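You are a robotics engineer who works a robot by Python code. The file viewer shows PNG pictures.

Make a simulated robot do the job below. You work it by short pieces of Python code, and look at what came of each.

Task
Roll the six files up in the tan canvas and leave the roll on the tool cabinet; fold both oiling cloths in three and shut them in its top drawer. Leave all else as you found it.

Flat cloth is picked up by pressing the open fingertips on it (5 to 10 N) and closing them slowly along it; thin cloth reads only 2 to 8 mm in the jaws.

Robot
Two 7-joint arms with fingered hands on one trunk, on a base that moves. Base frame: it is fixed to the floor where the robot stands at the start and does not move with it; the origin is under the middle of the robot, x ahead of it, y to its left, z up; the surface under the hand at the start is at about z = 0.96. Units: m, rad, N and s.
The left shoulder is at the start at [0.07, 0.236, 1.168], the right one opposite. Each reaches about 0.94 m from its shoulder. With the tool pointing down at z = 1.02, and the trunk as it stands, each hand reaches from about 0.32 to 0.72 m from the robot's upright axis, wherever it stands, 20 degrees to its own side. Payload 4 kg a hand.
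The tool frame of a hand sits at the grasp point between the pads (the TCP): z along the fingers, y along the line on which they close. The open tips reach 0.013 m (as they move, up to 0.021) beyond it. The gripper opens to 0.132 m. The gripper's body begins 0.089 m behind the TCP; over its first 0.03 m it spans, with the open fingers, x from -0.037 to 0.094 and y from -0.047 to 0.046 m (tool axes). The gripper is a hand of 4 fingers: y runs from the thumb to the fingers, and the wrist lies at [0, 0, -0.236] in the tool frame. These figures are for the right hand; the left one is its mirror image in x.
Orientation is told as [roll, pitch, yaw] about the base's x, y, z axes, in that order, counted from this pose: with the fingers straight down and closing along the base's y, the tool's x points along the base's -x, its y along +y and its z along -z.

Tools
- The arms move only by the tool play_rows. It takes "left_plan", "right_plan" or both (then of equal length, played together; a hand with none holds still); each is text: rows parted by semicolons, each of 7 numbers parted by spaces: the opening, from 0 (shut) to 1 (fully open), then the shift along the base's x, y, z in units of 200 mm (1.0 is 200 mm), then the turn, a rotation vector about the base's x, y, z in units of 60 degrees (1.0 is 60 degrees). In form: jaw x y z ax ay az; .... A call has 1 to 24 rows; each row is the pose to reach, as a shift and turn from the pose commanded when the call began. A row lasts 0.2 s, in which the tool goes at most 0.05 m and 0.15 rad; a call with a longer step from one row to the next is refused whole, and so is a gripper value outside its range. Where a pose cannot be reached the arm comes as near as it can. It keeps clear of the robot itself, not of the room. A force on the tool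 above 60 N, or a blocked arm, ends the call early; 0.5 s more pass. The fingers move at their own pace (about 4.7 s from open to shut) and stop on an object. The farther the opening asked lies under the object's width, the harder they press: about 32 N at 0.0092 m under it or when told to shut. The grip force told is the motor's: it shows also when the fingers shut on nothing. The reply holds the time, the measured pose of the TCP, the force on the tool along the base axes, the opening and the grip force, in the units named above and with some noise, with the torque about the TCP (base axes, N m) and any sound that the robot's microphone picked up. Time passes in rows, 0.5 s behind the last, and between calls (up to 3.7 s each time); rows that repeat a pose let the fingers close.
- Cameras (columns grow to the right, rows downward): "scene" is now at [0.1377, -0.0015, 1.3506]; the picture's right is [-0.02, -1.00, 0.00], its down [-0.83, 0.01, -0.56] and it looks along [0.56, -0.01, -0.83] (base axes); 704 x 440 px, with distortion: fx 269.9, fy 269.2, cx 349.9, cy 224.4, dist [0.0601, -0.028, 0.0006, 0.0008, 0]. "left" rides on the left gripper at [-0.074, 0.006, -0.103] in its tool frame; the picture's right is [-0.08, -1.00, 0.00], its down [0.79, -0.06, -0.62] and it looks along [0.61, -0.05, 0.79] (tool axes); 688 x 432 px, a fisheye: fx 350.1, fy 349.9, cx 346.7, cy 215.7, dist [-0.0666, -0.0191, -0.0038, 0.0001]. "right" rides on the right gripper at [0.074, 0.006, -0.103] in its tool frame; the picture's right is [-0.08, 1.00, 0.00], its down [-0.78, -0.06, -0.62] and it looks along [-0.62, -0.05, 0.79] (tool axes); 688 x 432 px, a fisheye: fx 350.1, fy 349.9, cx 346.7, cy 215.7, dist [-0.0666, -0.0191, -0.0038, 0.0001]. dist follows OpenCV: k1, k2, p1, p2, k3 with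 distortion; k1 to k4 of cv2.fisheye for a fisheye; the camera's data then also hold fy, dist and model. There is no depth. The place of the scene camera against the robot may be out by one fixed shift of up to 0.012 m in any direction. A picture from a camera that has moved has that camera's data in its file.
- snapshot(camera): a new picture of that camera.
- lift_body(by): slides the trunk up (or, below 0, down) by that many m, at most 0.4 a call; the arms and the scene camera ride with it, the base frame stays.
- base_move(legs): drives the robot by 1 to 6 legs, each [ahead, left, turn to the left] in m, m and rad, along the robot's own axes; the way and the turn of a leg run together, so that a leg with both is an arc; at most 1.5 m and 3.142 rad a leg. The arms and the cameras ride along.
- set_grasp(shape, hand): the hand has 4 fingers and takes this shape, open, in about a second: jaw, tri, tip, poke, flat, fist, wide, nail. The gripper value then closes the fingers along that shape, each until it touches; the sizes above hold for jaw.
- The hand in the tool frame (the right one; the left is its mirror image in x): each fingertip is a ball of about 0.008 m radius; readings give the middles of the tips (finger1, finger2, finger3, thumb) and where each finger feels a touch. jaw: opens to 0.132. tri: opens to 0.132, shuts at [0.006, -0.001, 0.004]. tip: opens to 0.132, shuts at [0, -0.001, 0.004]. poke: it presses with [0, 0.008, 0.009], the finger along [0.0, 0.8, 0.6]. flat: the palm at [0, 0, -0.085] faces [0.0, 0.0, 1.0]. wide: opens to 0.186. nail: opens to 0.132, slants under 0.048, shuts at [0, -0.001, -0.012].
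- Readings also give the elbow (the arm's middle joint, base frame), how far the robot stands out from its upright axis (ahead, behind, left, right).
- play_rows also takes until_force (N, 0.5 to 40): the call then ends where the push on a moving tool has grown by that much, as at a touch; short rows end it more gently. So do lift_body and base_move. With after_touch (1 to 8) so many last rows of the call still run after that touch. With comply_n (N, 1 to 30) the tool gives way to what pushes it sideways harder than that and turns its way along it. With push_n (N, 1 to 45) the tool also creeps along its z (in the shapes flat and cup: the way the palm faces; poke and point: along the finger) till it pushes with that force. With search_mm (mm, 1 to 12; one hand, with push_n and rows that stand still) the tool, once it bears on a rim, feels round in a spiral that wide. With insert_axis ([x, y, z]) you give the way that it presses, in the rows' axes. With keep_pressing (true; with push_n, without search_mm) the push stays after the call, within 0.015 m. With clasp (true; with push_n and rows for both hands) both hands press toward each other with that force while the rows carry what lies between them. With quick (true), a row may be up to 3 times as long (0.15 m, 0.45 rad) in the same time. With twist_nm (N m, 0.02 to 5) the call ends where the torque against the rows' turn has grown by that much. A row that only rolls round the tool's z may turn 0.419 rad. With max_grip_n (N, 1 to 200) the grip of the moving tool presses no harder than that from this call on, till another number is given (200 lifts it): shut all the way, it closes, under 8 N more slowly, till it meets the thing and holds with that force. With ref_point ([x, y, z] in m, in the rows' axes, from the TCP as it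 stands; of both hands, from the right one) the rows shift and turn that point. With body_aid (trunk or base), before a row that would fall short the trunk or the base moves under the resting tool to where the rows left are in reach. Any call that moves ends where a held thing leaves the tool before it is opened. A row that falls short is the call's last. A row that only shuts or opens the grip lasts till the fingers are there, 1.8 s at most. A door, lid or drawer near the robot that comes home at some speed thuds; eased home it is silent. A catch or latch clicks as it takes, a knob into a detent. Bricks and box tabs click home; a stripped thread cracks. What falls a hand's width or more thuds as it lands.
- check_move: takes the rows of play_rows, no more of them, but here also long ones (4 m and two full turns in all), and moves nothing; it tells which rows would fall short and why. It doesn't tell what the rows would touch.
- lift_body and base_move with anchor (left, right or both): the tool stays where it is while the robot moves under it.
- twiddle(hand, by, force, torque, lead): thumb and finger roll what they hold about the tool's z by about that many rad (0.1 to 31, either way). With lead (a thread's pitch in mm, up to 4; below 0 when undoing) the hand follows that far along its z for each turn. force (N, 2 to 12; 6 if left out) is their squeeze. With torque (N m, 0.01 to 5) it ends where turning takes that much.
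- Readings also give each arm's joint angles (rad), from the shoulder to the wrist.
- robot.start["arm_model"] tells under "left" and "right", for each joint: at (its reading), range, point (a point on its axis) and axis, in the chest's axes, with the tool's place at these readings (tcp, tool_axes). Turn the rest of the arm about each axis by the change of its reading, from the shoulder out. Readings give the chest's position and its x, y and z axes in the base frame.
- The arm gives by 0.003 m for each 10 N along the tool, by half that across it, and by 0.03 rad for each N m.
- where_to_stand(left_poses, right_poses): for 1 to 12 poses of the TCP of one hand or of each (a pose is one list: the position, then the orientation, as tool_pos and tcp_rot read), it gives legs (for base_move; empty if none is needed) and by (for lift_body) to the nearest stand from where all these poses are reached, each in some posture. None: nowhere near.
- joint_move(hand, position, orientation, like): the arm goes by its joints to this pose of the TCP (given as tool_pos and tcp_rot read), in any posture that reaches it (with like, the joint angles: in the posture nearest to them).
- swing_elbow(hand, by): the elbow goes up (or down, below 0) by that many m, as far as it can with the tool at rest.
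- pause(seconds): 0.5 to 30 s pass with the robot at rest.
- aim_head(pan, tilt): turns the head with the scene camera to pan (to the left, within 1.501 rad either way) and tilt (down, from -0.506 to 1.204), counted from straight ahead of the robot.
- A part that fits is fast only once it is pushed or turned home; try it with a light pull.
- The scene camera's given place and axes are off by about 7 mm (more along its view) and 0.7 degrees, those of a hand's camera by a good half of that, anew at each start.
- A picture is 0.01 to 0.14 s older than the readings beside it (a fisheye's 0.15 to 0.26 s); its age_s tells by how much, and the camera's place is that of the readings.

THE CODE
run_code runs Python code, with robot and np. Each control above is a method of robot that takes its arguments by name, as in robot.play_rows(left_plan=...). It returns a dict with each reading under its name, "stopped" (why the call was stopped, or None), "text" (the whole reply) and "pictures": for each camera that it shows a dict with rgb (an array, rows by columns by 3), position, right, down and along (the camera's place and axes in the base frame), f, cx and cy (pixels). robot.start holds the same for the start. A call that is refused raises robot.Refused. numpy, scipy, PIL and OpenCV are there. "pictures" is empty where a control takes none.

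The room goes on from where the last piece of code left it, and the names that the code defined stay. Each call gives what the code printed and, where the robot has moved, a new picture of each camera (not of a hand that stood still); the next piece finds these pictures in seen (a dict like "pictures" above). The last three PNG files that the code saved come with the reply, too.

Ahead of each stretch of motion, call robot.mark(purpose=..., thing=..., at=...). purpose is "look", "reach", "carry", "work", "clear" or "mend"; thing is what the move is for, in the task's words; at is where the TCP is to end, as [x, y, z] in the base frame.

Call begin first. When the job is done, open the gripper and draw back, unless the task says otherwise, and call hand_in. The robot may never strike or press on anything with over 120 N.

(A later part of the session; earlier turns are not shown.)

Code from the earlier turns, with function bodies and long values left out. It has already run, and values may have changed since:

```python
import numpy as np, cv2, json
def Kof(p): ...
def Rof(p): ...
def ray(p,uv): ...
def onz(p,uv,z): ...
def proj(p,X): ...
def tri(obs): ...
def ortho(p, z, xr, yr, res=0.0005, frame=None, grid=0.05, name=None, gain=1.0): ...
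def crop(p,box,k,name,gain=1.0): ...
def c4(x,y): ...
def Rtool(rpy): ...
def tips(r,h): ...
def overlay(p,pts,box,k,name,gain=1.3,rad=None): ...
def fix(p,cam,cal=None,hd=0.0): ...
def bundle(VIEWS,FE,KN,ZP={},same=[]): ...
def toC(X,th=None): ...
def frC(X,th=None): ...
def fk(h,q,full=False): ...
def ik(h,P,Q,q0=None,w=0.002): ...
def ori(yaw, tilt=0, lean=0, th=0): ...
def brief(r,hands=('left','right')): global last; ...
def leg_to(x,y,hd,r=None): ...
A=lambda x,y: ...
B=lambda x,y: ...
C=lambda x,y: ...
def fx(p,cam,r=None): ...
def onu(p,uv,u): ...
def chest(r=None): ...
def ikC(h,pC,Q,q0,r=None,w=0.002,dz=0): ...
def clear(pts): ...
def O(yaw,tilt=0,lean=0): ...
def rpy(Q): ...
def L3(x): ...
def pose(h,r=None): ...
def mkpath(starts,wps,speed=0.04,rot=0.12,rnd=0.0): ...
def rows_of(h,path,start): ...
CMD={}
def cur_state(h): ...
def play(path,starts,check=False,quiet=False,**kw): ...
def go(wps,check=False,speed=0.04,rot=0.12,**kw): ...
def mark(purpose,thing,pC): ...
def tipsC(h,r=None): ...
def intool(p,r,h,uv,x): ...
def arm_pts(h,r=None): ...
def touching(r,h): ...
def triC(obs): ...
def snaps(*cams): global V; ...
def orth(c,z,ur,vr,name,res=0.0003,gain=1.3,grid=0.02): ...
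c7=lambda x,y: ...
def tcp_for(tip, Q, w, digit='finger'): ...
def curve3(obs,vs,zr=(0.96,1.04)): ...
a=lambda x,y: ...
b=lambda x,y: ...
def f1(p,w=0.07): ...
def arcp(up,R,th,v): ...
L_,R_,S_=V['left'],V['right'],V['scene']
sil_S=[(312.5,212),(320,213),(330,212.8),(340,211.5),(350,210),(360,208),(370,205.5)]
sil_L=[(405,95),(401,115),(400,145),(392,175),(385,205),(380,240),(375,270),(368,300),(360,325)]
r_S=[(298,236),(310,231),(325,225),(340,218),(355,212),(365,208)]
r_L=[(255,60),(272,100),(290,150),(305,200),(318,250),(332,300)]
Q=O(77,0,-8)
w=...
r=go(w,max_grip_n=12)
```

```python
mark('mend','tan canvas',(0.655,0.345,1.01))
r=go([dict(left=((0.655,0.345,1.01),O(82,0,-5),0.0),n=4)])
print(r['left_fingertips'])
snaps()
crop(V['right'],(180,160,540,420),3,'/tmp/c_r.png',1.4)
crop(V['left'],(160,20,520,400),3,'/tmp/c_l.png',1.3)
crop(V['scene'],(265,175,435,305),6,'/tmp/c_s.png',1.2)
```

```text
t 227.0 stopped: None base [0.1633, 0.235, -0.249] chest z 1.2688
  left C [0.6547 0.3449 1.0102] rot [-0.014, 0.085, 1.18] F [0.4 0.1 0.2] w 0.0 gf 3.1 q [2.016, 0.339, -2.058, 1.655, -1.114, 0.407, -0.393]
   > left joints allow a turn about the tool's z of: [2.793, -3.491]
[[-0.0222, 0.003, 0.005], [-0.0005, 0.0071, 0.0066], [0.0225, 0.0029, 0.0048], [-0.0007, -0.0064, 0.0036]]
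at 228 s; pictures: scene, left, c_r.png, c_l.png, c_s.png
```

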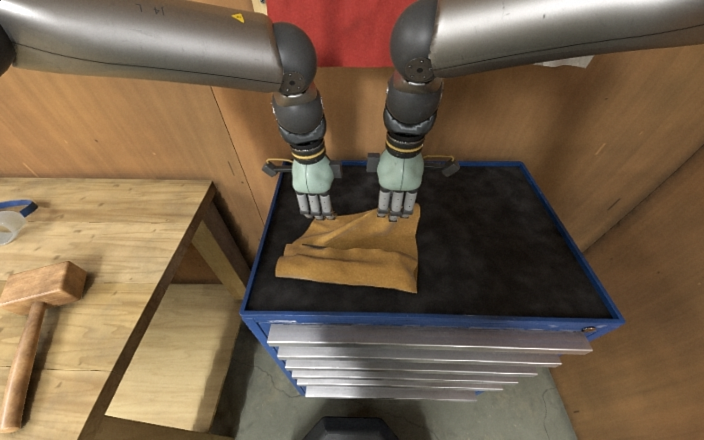

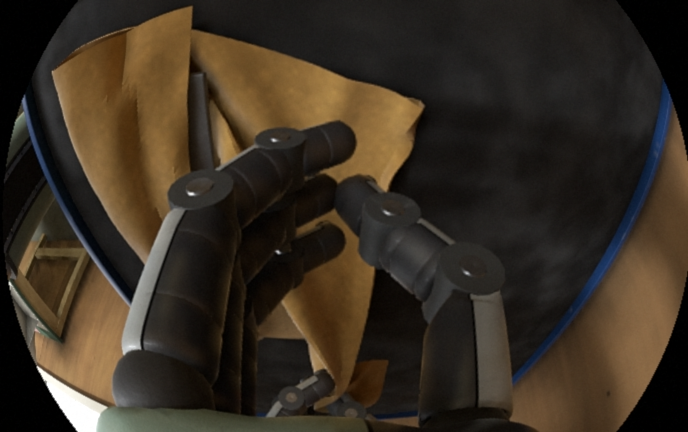

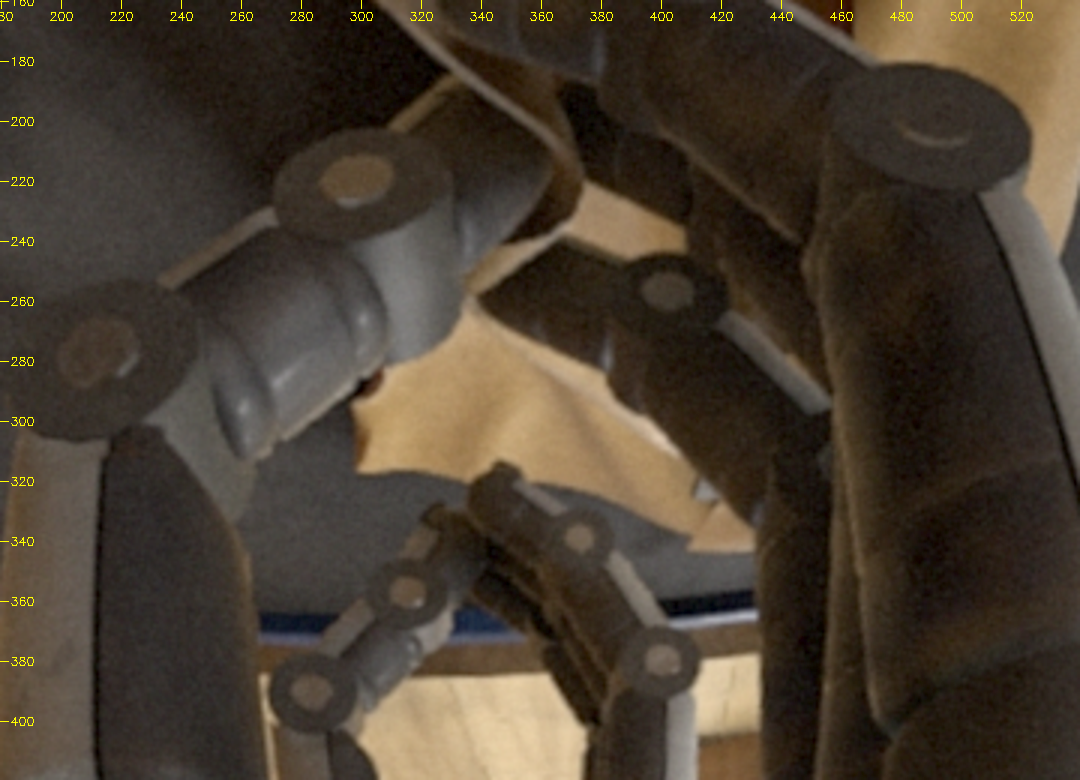

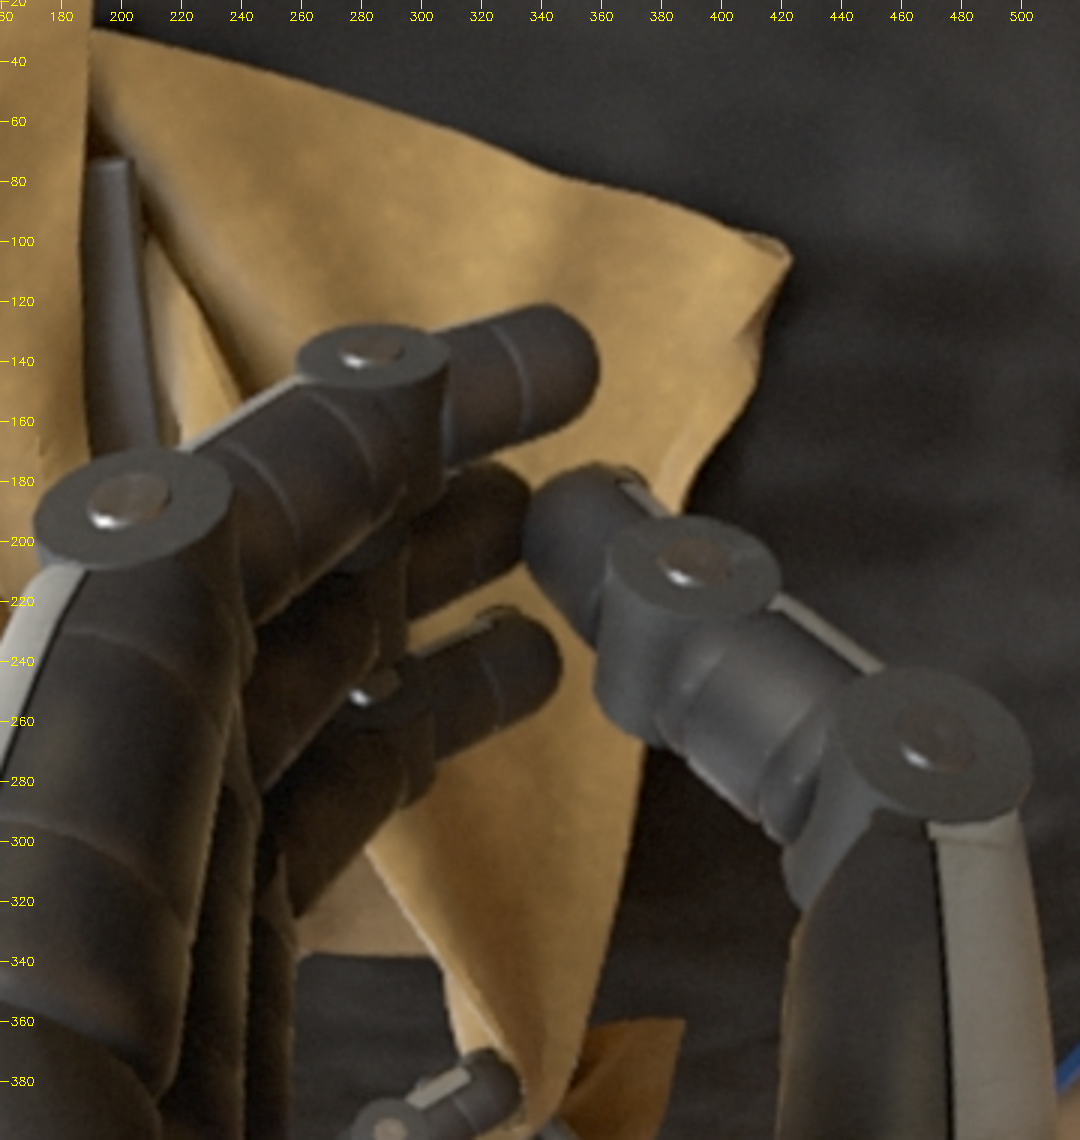

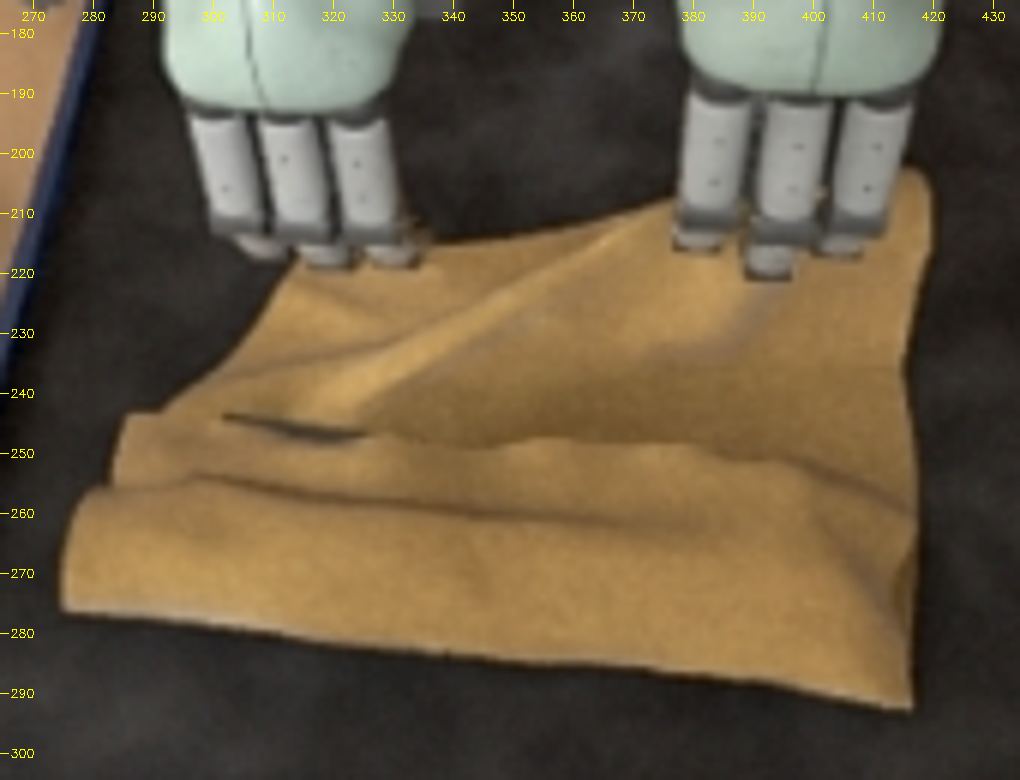

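```python
Qs=O(70,-22,-10)
w_=0.085
q0=np.array(last['left_joint angles'])
PR=arm_pts('right'); print(PR.round(3))
for p in [(0.700,0.305,1.0),(0.690,0.298,0.974),(0.655,0.305,0.976),(0.645,0.335,0.985),(0.635,0.355,1.0)]:
    t=tcp_for(p,Qs,w_,'thumb'); q,e,er,pts=ikC('left',t,Qs,q0); q0=q
    f=[t+toC(Qs@np.array([x,w_/2+0.008,0.005])) for x in(-0.023,0,0.023)]
    print(t.round(3),np.round(q,2),round(e,4),'clr',round(clear(pts),3),'fingers',np.round(f,3).tolist(),'wrist',pts[5].round(3))
L_,R_,S_=V['left'],V['right'],V['scene']
sil_S=[(335,215.5),(345,214.5),(355,213),(365,210.5),(375,208)]
sil_L=[(423,106),(412,140),(410,152),(398,170),(388,192),(374,270),(370,310),(362,345),(350,380)]
print(curve3([(S_,sil_S),(L_,sil_L)],np.arange(0.25,0.35,0.02),(0.955,1.06)).round(3))
print('corner',triC([(L_,(423,106)),(R_,(298,316))]))
print(toC(onz(L_,sil_L,0.968)).round(3))
```

```text
[[ 0.171  0.109  1.269]
 [ 0.171  0.036  1.269]
 [ 0.257  0.008  1.321]
 [ 0.471 -0.032  1.434]
 [ 0.596  0.205  1.347]
 [ 0.632  0.199  1.277]
 [ 0.632  0.199  1.222]]
[0.656 0.323 1.018] [ 1.99  0.08 -2.32  1.2  -1.04  1.06 -0.76] 0.0 clr -0.01 fingers [[0.614, 0.36, 1.022], [0.609, 0.339, 1.028], [0.603, 0.318, 1.035]] wrist [0.743 0.364 1.234]
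[0.646 0.316 0.992] [ 1.95  0.1  -2.29  1.24 -1.02  0.99 -0.72] 0.0 clr 0.015 fingers [[0.604, 0.353, 0.996], [0.599, 0.332, 1.002], [0.593, 0.311, 1.009]] wrist [0.733 0.357 1.208]
[0.611 0.323 0.994] [ 1.97  0.21 -2.21  1.44 -1.01  0.88 -0.64] 0.0 clr 0.04 fingers [[0.569, 0.36, 0.998], [0.564, 0.339, 1.004], [0.558, 0.318, 1.011]] wrist [0.698 0.364 1.21 ]
[0.601 0.353 1.003] [ 2.01  0.29 -2.23  1.52 -1.02  0.86 -0.65] 0.0 clr 0.045 fingers [[0.559, 0.39, 1.007], [0.554, 0.369, 1.013], [0.548, 0.348, 1.02]] wrist [0.688 0.394 1.219]
[0.591 0.373 1.018] [ 2.06  0.35 -2.23  1.59 -1.04  0.87 -0.67] 0.0 clr 0.049 fingers [[0.549, 0.41, 1.022], [0.544, 0.389, 1.028], [0.538, 0.368, 1.035]] wrist [0.678 0.414 1.234]
[[0.25  0.663 1.009 0.    2.   ]
 [0.27  0.667 0.997 0.    2.   ]
 [0.29  0.67  0.988 0.    2.   ]
 [0.31  0.674 0.98  0.    2.   ]
 [0.33  0.683 0.968 0.    2.   ]]
corner (array([0.6942, 0.3623, 0.9669]), [0.001, 0.001])
[[0.693 0.363 0.968]
 [0.689 0.345 0.968]
 [0.688 0.338 0.968]
 [0.682 0.328 0.968]
 [0.677 0.314 0.968]
 [0.67  0.25  0.968]
 [0.667 0.201 0.968]
 [0.659 0.139 0.968]
 [0.643 0.043 0.968]]
at 228 s; pictures: none, as the robot has not moved
```

```python
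Qs=O(74,-21,-5); w_=0.08
th=lambda p,Q=Qs,w=w_: tcp_for(p,Q,w,'thumb')
mark('mend','tan canvas',th((0.688,0.298,0.975)))
r=go([dict(left=(th((0.688,0.315,1.003)),Qs,w_),right=((0.632,0.198,1.058),O(88,0),0.0),n=13),
      dict(left=(th((0.690,0.298,0.977)),Qs,w_),n=3)])
print(tipsC('left'),r['right_fingertips'])
snaps()
crop(V['left'],(200,60,560,420),3,'/tmp/c_l.png',1.3)
crop(V['right'],(180,160,540,420),3,'/tmp/c_r.png',1.4)
```

```text
t 231.8 stopped: None base [0.1633, 0.235, -0.249] chest z 1.2688
  left C [0.6467 0.3114 0.9957] rot [0.333, 0.18, 1.087] F [-0.1 -0.1 -0.8] w 0.0794 gf 0.1 q [1.925, 0.047, -2.213, 1.175, -1.223, 0.925, -0.768]
  right C [0.6309 0.1982 1.0585] rot [0.004, -0.002, 1.288] F [ 0.2 -0.3 -0.3] w 0.0 gf 12.3 q [2.155, 0.286, -2.07, 1.714, -1.175, 0.506, -0.147]
   > left joints allow a turn about the tool's z of: [2.618, -3.84]
   > right joints allow a turn about the tool's z of: [3.142, -3.142]
[[0.606  0.3458 1.0017]
 [0.6005 0.324  1.006 ]
 [0.5962 0.3027 1.0105]
 [0.6895 0.2977 0.9769]] [[0.023, -0.0005, 0.0028], [-0.0003, 0.0116, 0.0059], [-0.0228, 0.0, 0.0028], [-0.0004, -0.0054, 0.0002]]
at 232 s; pictures: scene, right, left, c_l.png, c_r.png
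```

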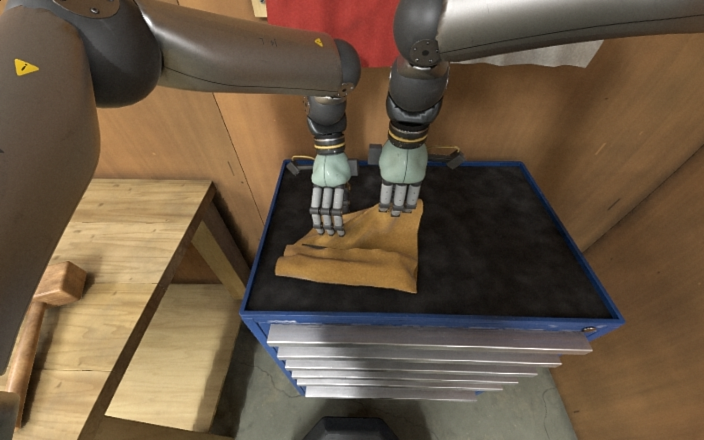

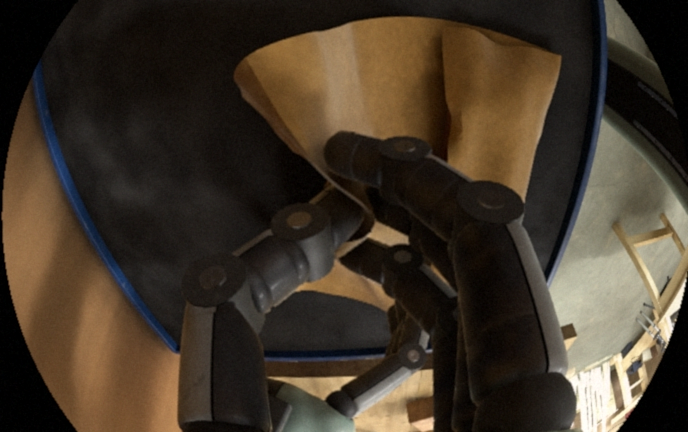

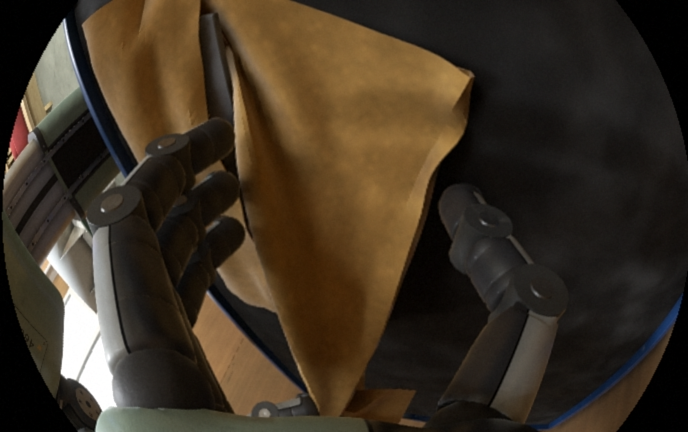

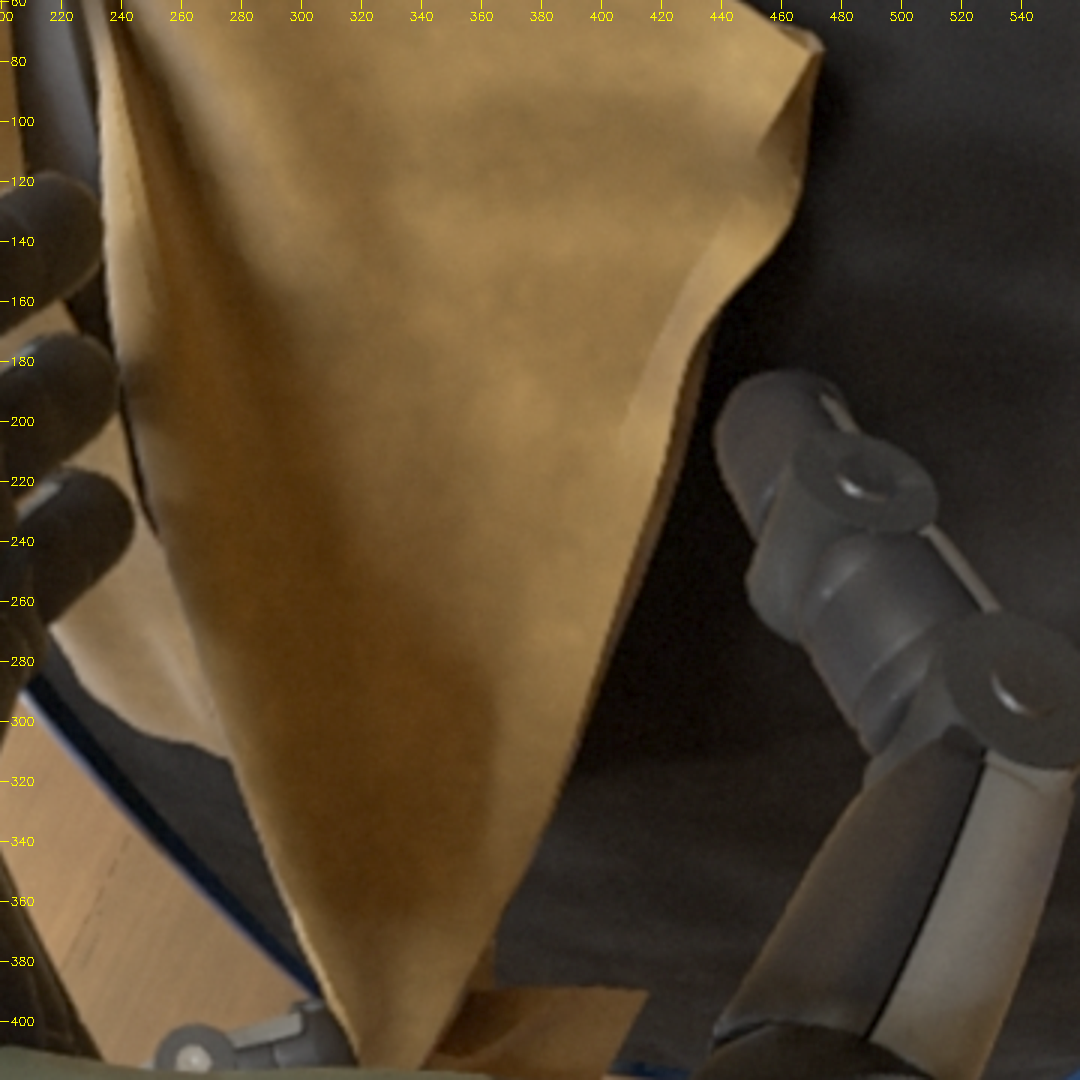

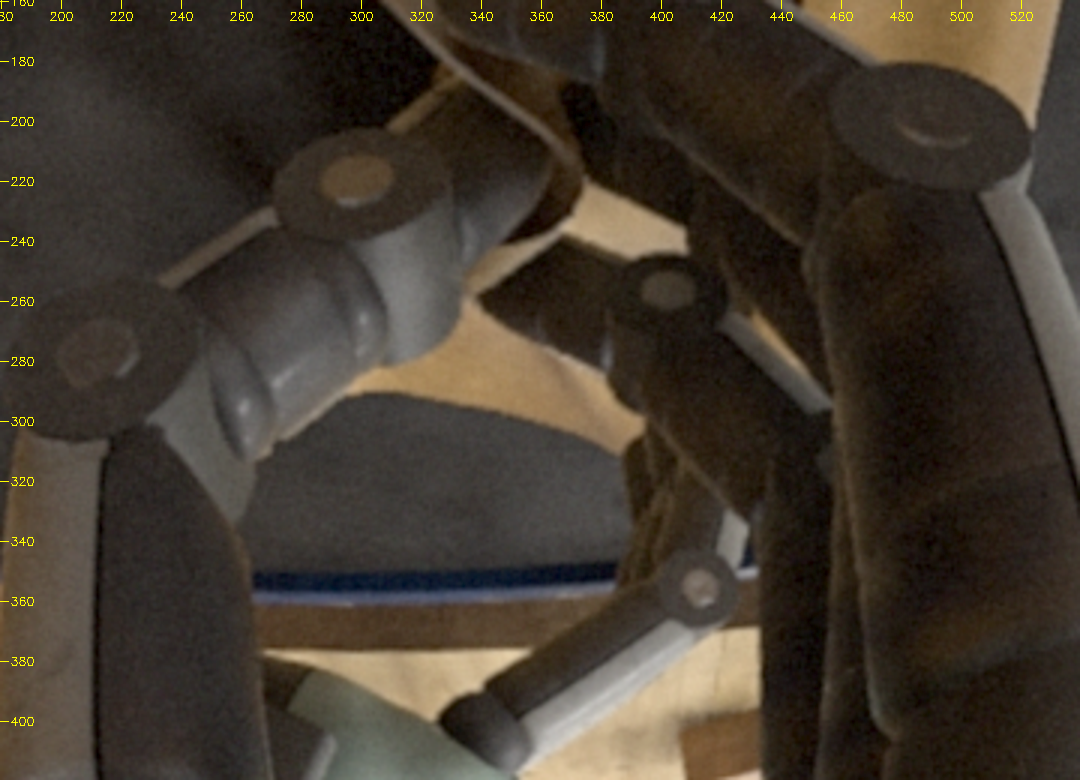

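```python
mark('mend','tan canvas',th((0.638,0.325,1.005)))
r=go([dict(left=(th((0.682,0.287,0.9735)),Qs,w_),n=2),
      dict(left=(th((0.652,0.290,0.975)),Qs,w_),n=4),
      dict(left=(th((0.644,0.305,0.986)),Qs,w_),n=3),
      dict(left=(th((0.638,0.325,1.005)),Qs,w_),n=3)])
print(tipsC('left'))
snaps()
crop(V['left'],(200,0,560,400),3,'/tmp/c_l.png',1.3)
crop(V['scene'],(265,175,435,305),6,'/tmp/c_s.png',1.2)
```

```text
t 234.8 stopped: None base [0.1633, 0.235, -0.249] chest z 1.2688
  left C [0.5949 0.3388 1.0237] rot [0.333, 0.18, 1.087] F [-0.2 -0.1 -0.1] w 0.0794 gf 0.1 q [1.991, 0.253, -2.075, 1.503, -1.257, 0.801, -0.642]
   > left joints allow a turn about the tool's z of: [2.618, -3.665]
[[0.5542 0.3732 1.0297]
 [0.5487 0.3514 1.034 ]
 [0.5444 0.3301 1.0385]
 [0.6377 0.3251 1.0049]]
at 235 s; pictures: scene, left, c_l.png, c_s.png
```

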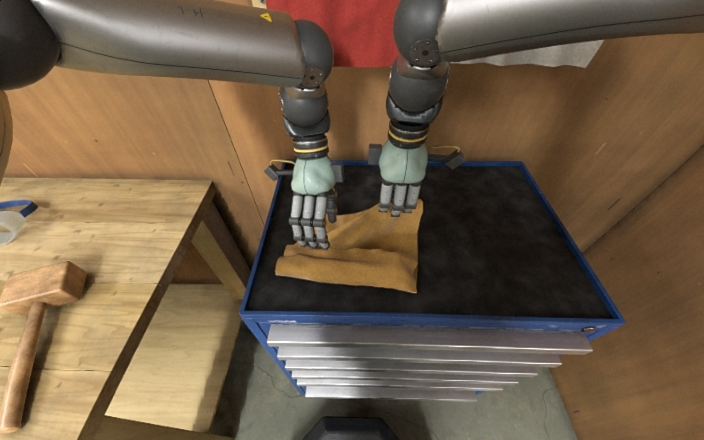

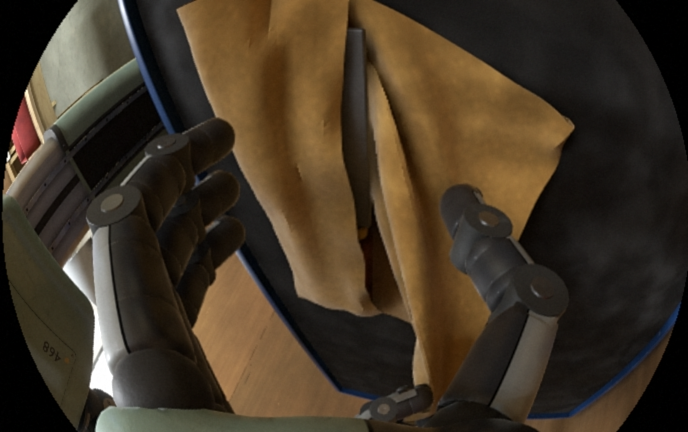

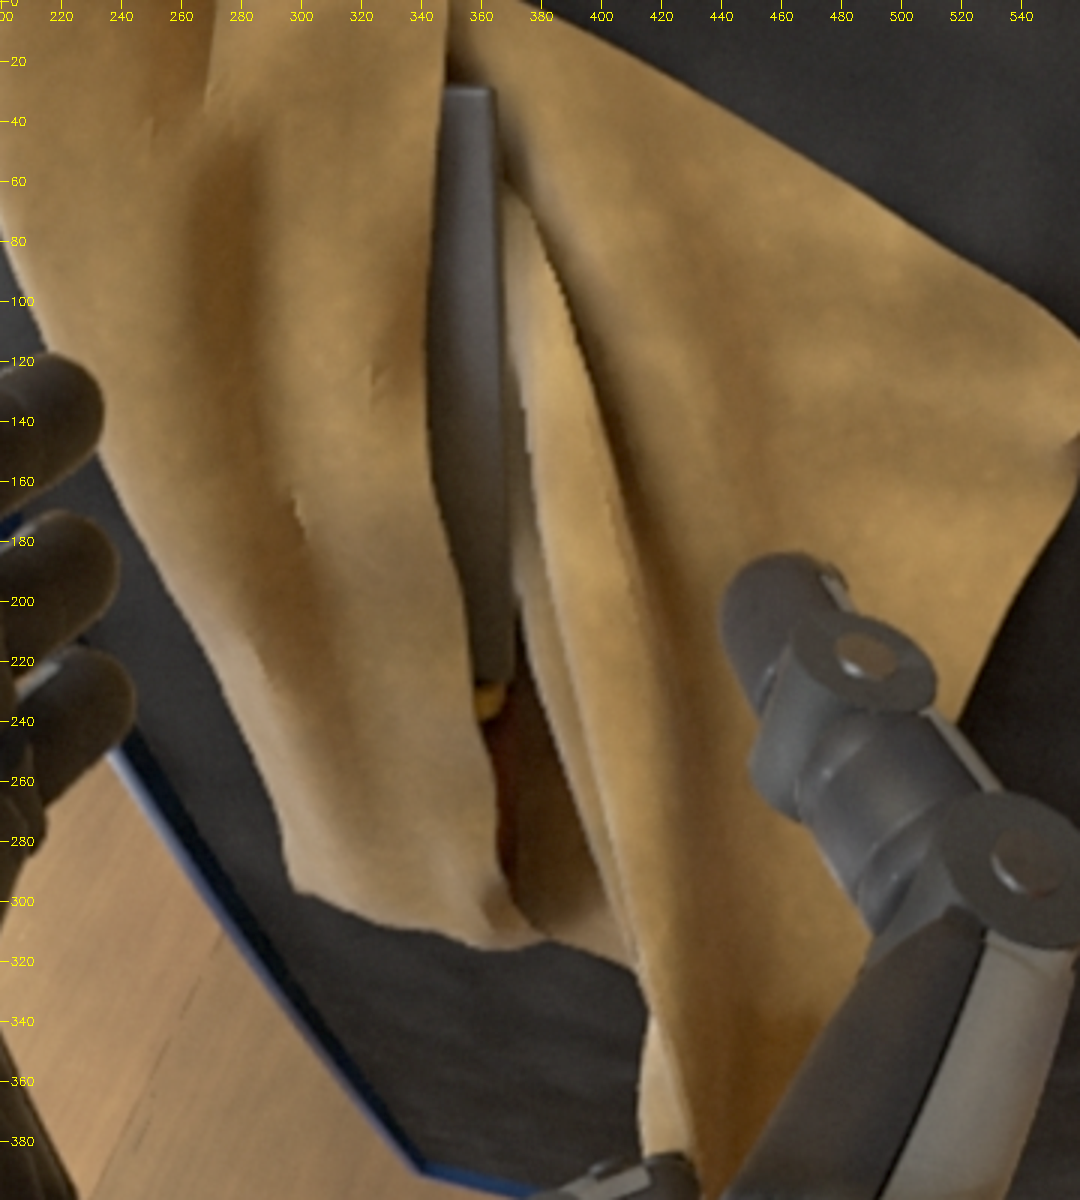

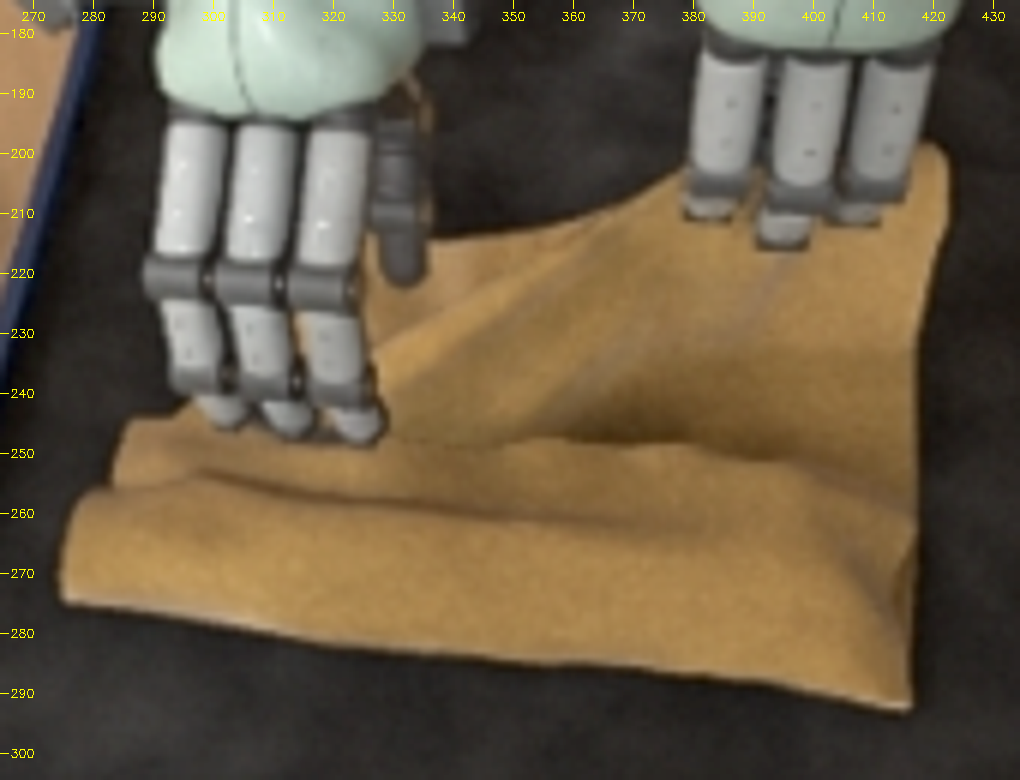

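```python
L_,R_,S_=V['left'],V['right'],V['scene']
print(toC(onz(L_,[(574,126),(560,150),(545,185),(520,238),(500,72),(440,35),(375,2)],0.966)).round(3))
Qp=O(66,-2,0); w_=0.05
t=tcp_for((0.678,0.338,0.9715),Qp,w_,'thumb'); print(t,[ (t+toC(Qp@np.array([x,w_/2+0.008,0.005]))).round(3) for x in(-0.023,0,0.023)])
mark('mend','tan canvas',t)
r=go([dict(left=((0.640,0.349,1.018),O(68,-8,-2),0.06),right=((0.640,0.203,1.04),O(86,0),0.0),n=4),
      dict(left=((t[0],t[1],0.992),Qp,w_),right=((0.642,0.205,1.03),O(86,0),0.0),n=3)])
print(tipsC('left'))
snaps()
orth('left',0.966,(0.57,0.72),(0.26,0.44),'/tmp/o_l.png',res=0.00025)
```

```text
[[0.691 0.346 0.966]
 [0.685 0.332 0.966]
 [0.681 0.309 0.966]
 [0.672 0.268 0.966]
 [0.653 0.368 0.966]
 [0.629 0.384 0.966]
 [0.603 0.401 0.966]]
[0.6475 0.3516 0.9756] [array([0.627, 0.386, 0.971]), array([0.617, 0.365, 0.972]), array([0.608, 0.344, 0.972])]
t 236.9 stopped: None base [0.1633, 0.235, -0.249] chest z 1.2686
  left C [0.6464 0.3523 0.9924] rot [0.03, 0.019, 0.901] F [ 0.  -0.1  0.6] w 0.0512 gf 0.1 q [2.025, 0.267, -2.129, 1.632, -1.117, 0.44, -0.656]
  right C [0.6409 0.2049 1.0306] rot [0.0, 0.0, 1.25] F [ 0.2 -0.7  0.1] w 0.0 gf 12.2 q [2.107, 0.25, -2.103, 1.674, -1.131, 0.471, -0.108]
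   > left joints allow a turn about the tool's z of: [2.618, -3.665]
   > right joints allow a turn about the tool's z of: [3.142, -3.142]
[[0.6259 0.3865 0.9881]
 [0.6157 0.3654 0.9883]
 [0.6078 0.3447 0.9892]
 [0.6791 0.3374 0.9877]]
at 237 s; pictures: scene, right, left, o_l.png
```

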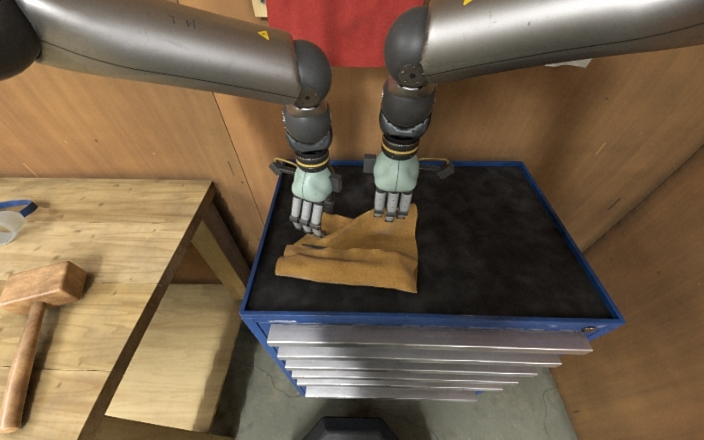

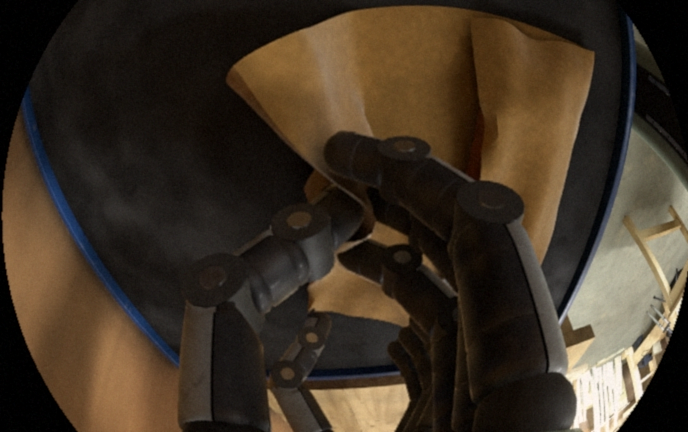

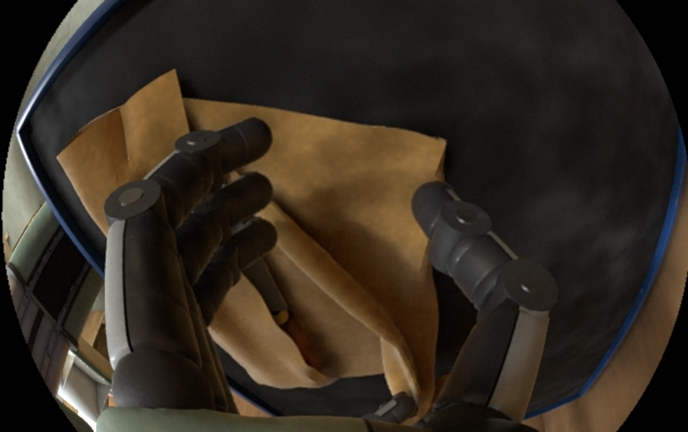

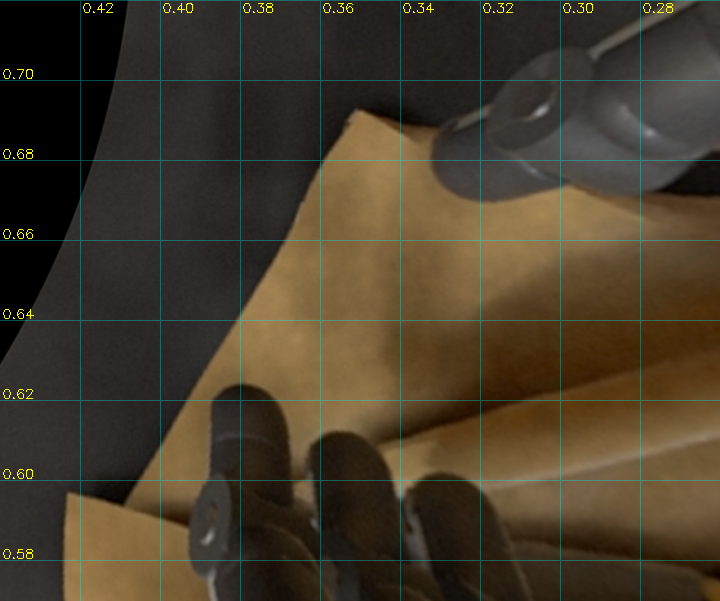

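```python
mark('mend','tan canvas',(0.645,0.344,0.973))
r=go([dict(left=((0.645,0.344,0.976),Qp,w_),n=3)],quiet=True)
print(toC(r['left_ft_force']).round(1))
r=go([dict(left=(None,None,None),n=4),
      dict(left=((0.642,0.3455,0.976),Qp,0.0),n=11),
      dict(left=(None,None,None),n=4)],push_n=6,max_grip_n=12)
CMD.pop('left',None)
print(tipsC('left'),r['left_fingertips'])
snaps()
crop(V['left'],(200,40,520,380),3,'/tmp/c_l.png',1.3)
crop(V['right'],(240,200,460,400),5,'/tmp/c_r.png',1.4)
```

```text
[ 0.4 -0.2  0. ]
t 243.3 stopped: None base [0.1633, 0.235, -0.249] chest z 1.2687
  left C [0.6414 0.3459 0.9712] rot [0.035, 0.016, 0.902] F [0.2 0.4 7.9] w 0.0062 gf 12.1 q [1.981, 0.25, -2.131, 1.628, -1.105, 0.405, -0.637]
   > left_mean force: [0.2, 0.32, 7.22]
   > left_touch: [-, [-0.0048, 0.0097, 0.0136], -, -]
   > right_mean force: [-0.06, -0.7, 0.21]
   > left joints allow a turn about the tool's z of: [2.618, -3.665]
[[0.6434 0.3697 0.9673]
 [0.631  0.3505 0.9671]
 [0.6262 0.3282 0.9692]
 [0.6469 0.3433 0.9712]] [[-0.0227, 0.0077, 0.0038], [-0.0001, 0.0112, 0.0045], [0.0223, 0.0066, 0.0026], [0.0001, -0.0061, -0.0002]]
at 243 s; pictures: scene, left, c_l.png, c_r.png
```

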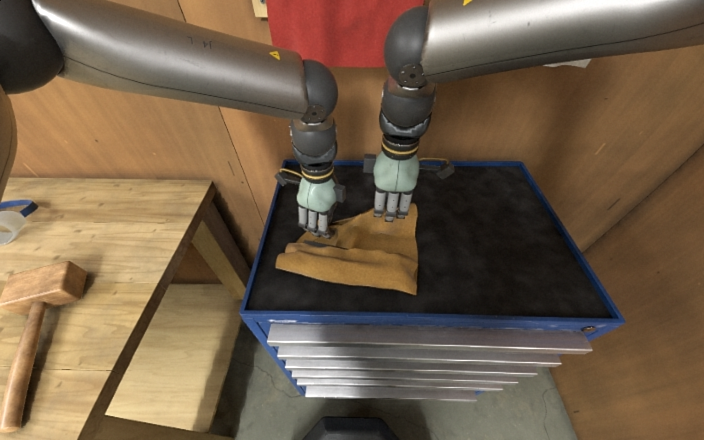

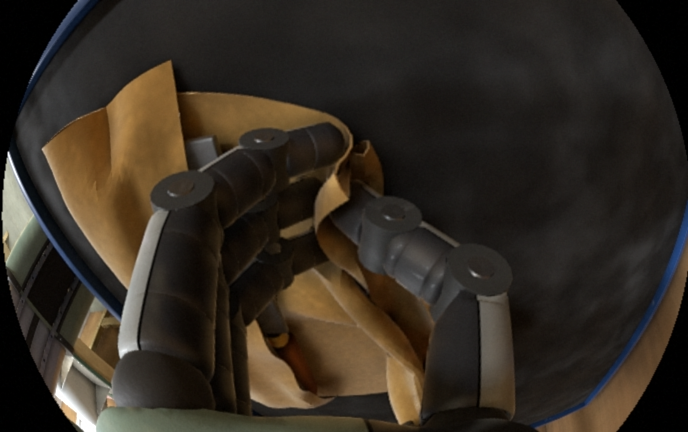

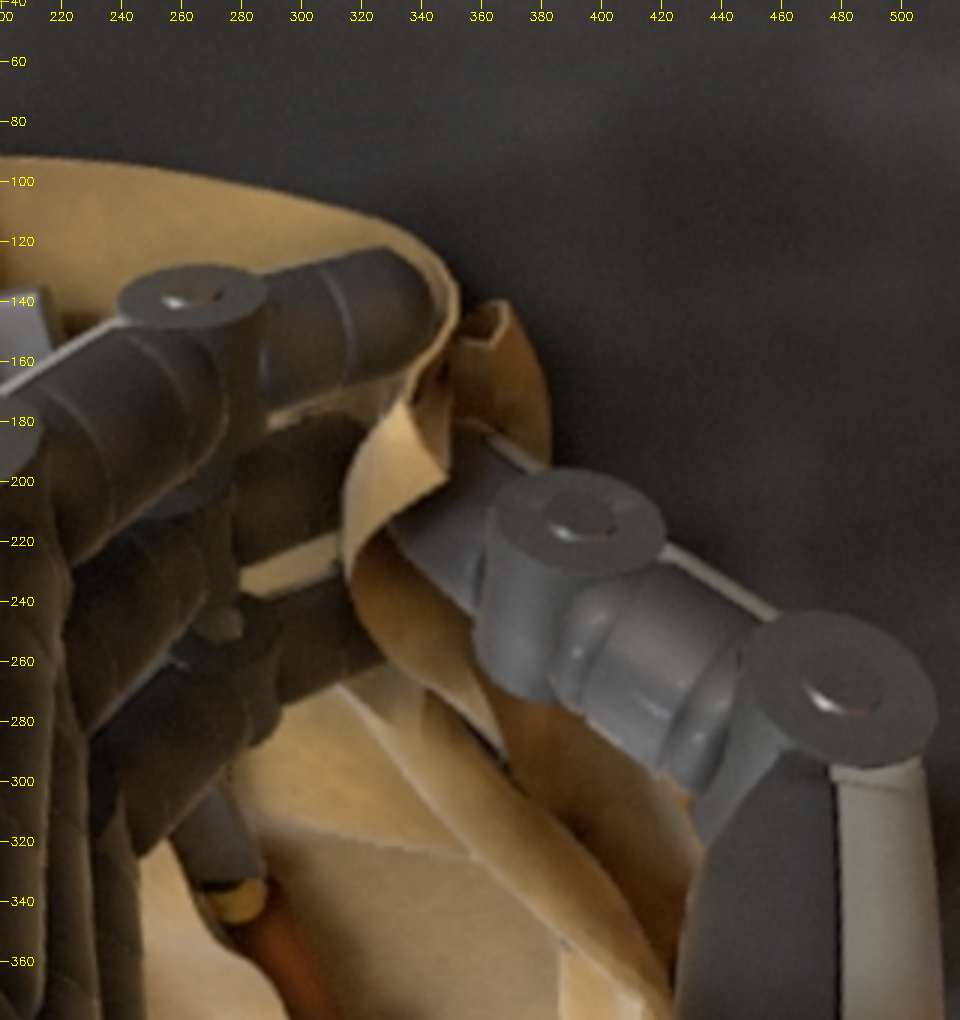

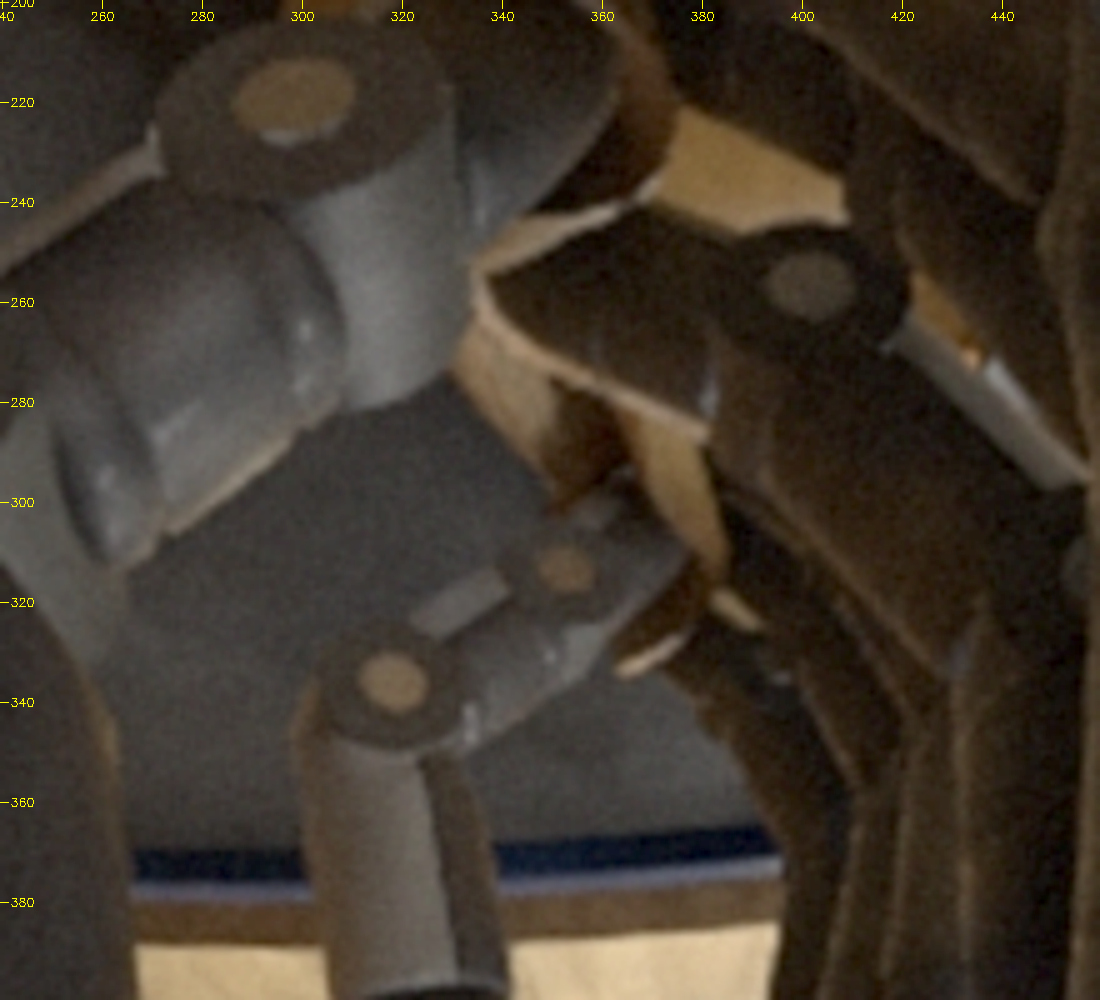

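```python
mark('mend','tan canvas',(0.62,0.365,1.016))
r=go([dict(left=((0.636,0.352,0.995),O(72,0,0),0.0),right=((0.640,0.203,1.04),O(88,0),0.0),n=3),
      dict(left=((0.620,0.365,1.016),O(82,0,0),0.0),right=((0.632,0.203,1.055),O(88,0),0.0),n=3)])
print(r['left_fingertips'])
snaps()
crop(V['left'],(200,40,520,400),3,'/tmp/c_l.png',1.3)
crop(V['right'],(220,200,460,400),4,'/tmp/c_r.png',1.4)
crop(V['scene'],(265,175,435,305),6,'/tmp/c_s.png',1.2)
```

```text
t 245.2 stopped: None base [0.1633, 0.235, -0.249] chest z 1.2688
  left C [0.6201 0.365  1.0138] rot [-0.006, 0.0, 1.182] F [ 0.1  0.  -0.1] w 0.0009 gf 11.8 q [2.053, 0.365, -2.044, 1.792, -1.189, 0.365, -0.316]
  right C [0.6312 0.2033 1.0549] rot [-0.005, 0.0, 1.286] F [ 0.1 -0.7 -0.4] w 0.0 gf 11.6 q [2.155, 0.271, -2.079, 1.716, -1.157, 0.499, -0.127]
   > left joints allow a turn about the tool's z of: [2.793, -3.316]
   > right joints allow a turn about the tool's z of: [3.142, -3.142]
[[-0.0227, 0.0041, 0.0035], [0.0005, 0.0122, 0.0056], [0.0231, 0.0039, 0.0028], [0.0001, -0.0045, 0.0007]]
at 245 s; pictures: scene, right, left, c_l.png, c_r.png, c_s.png
```

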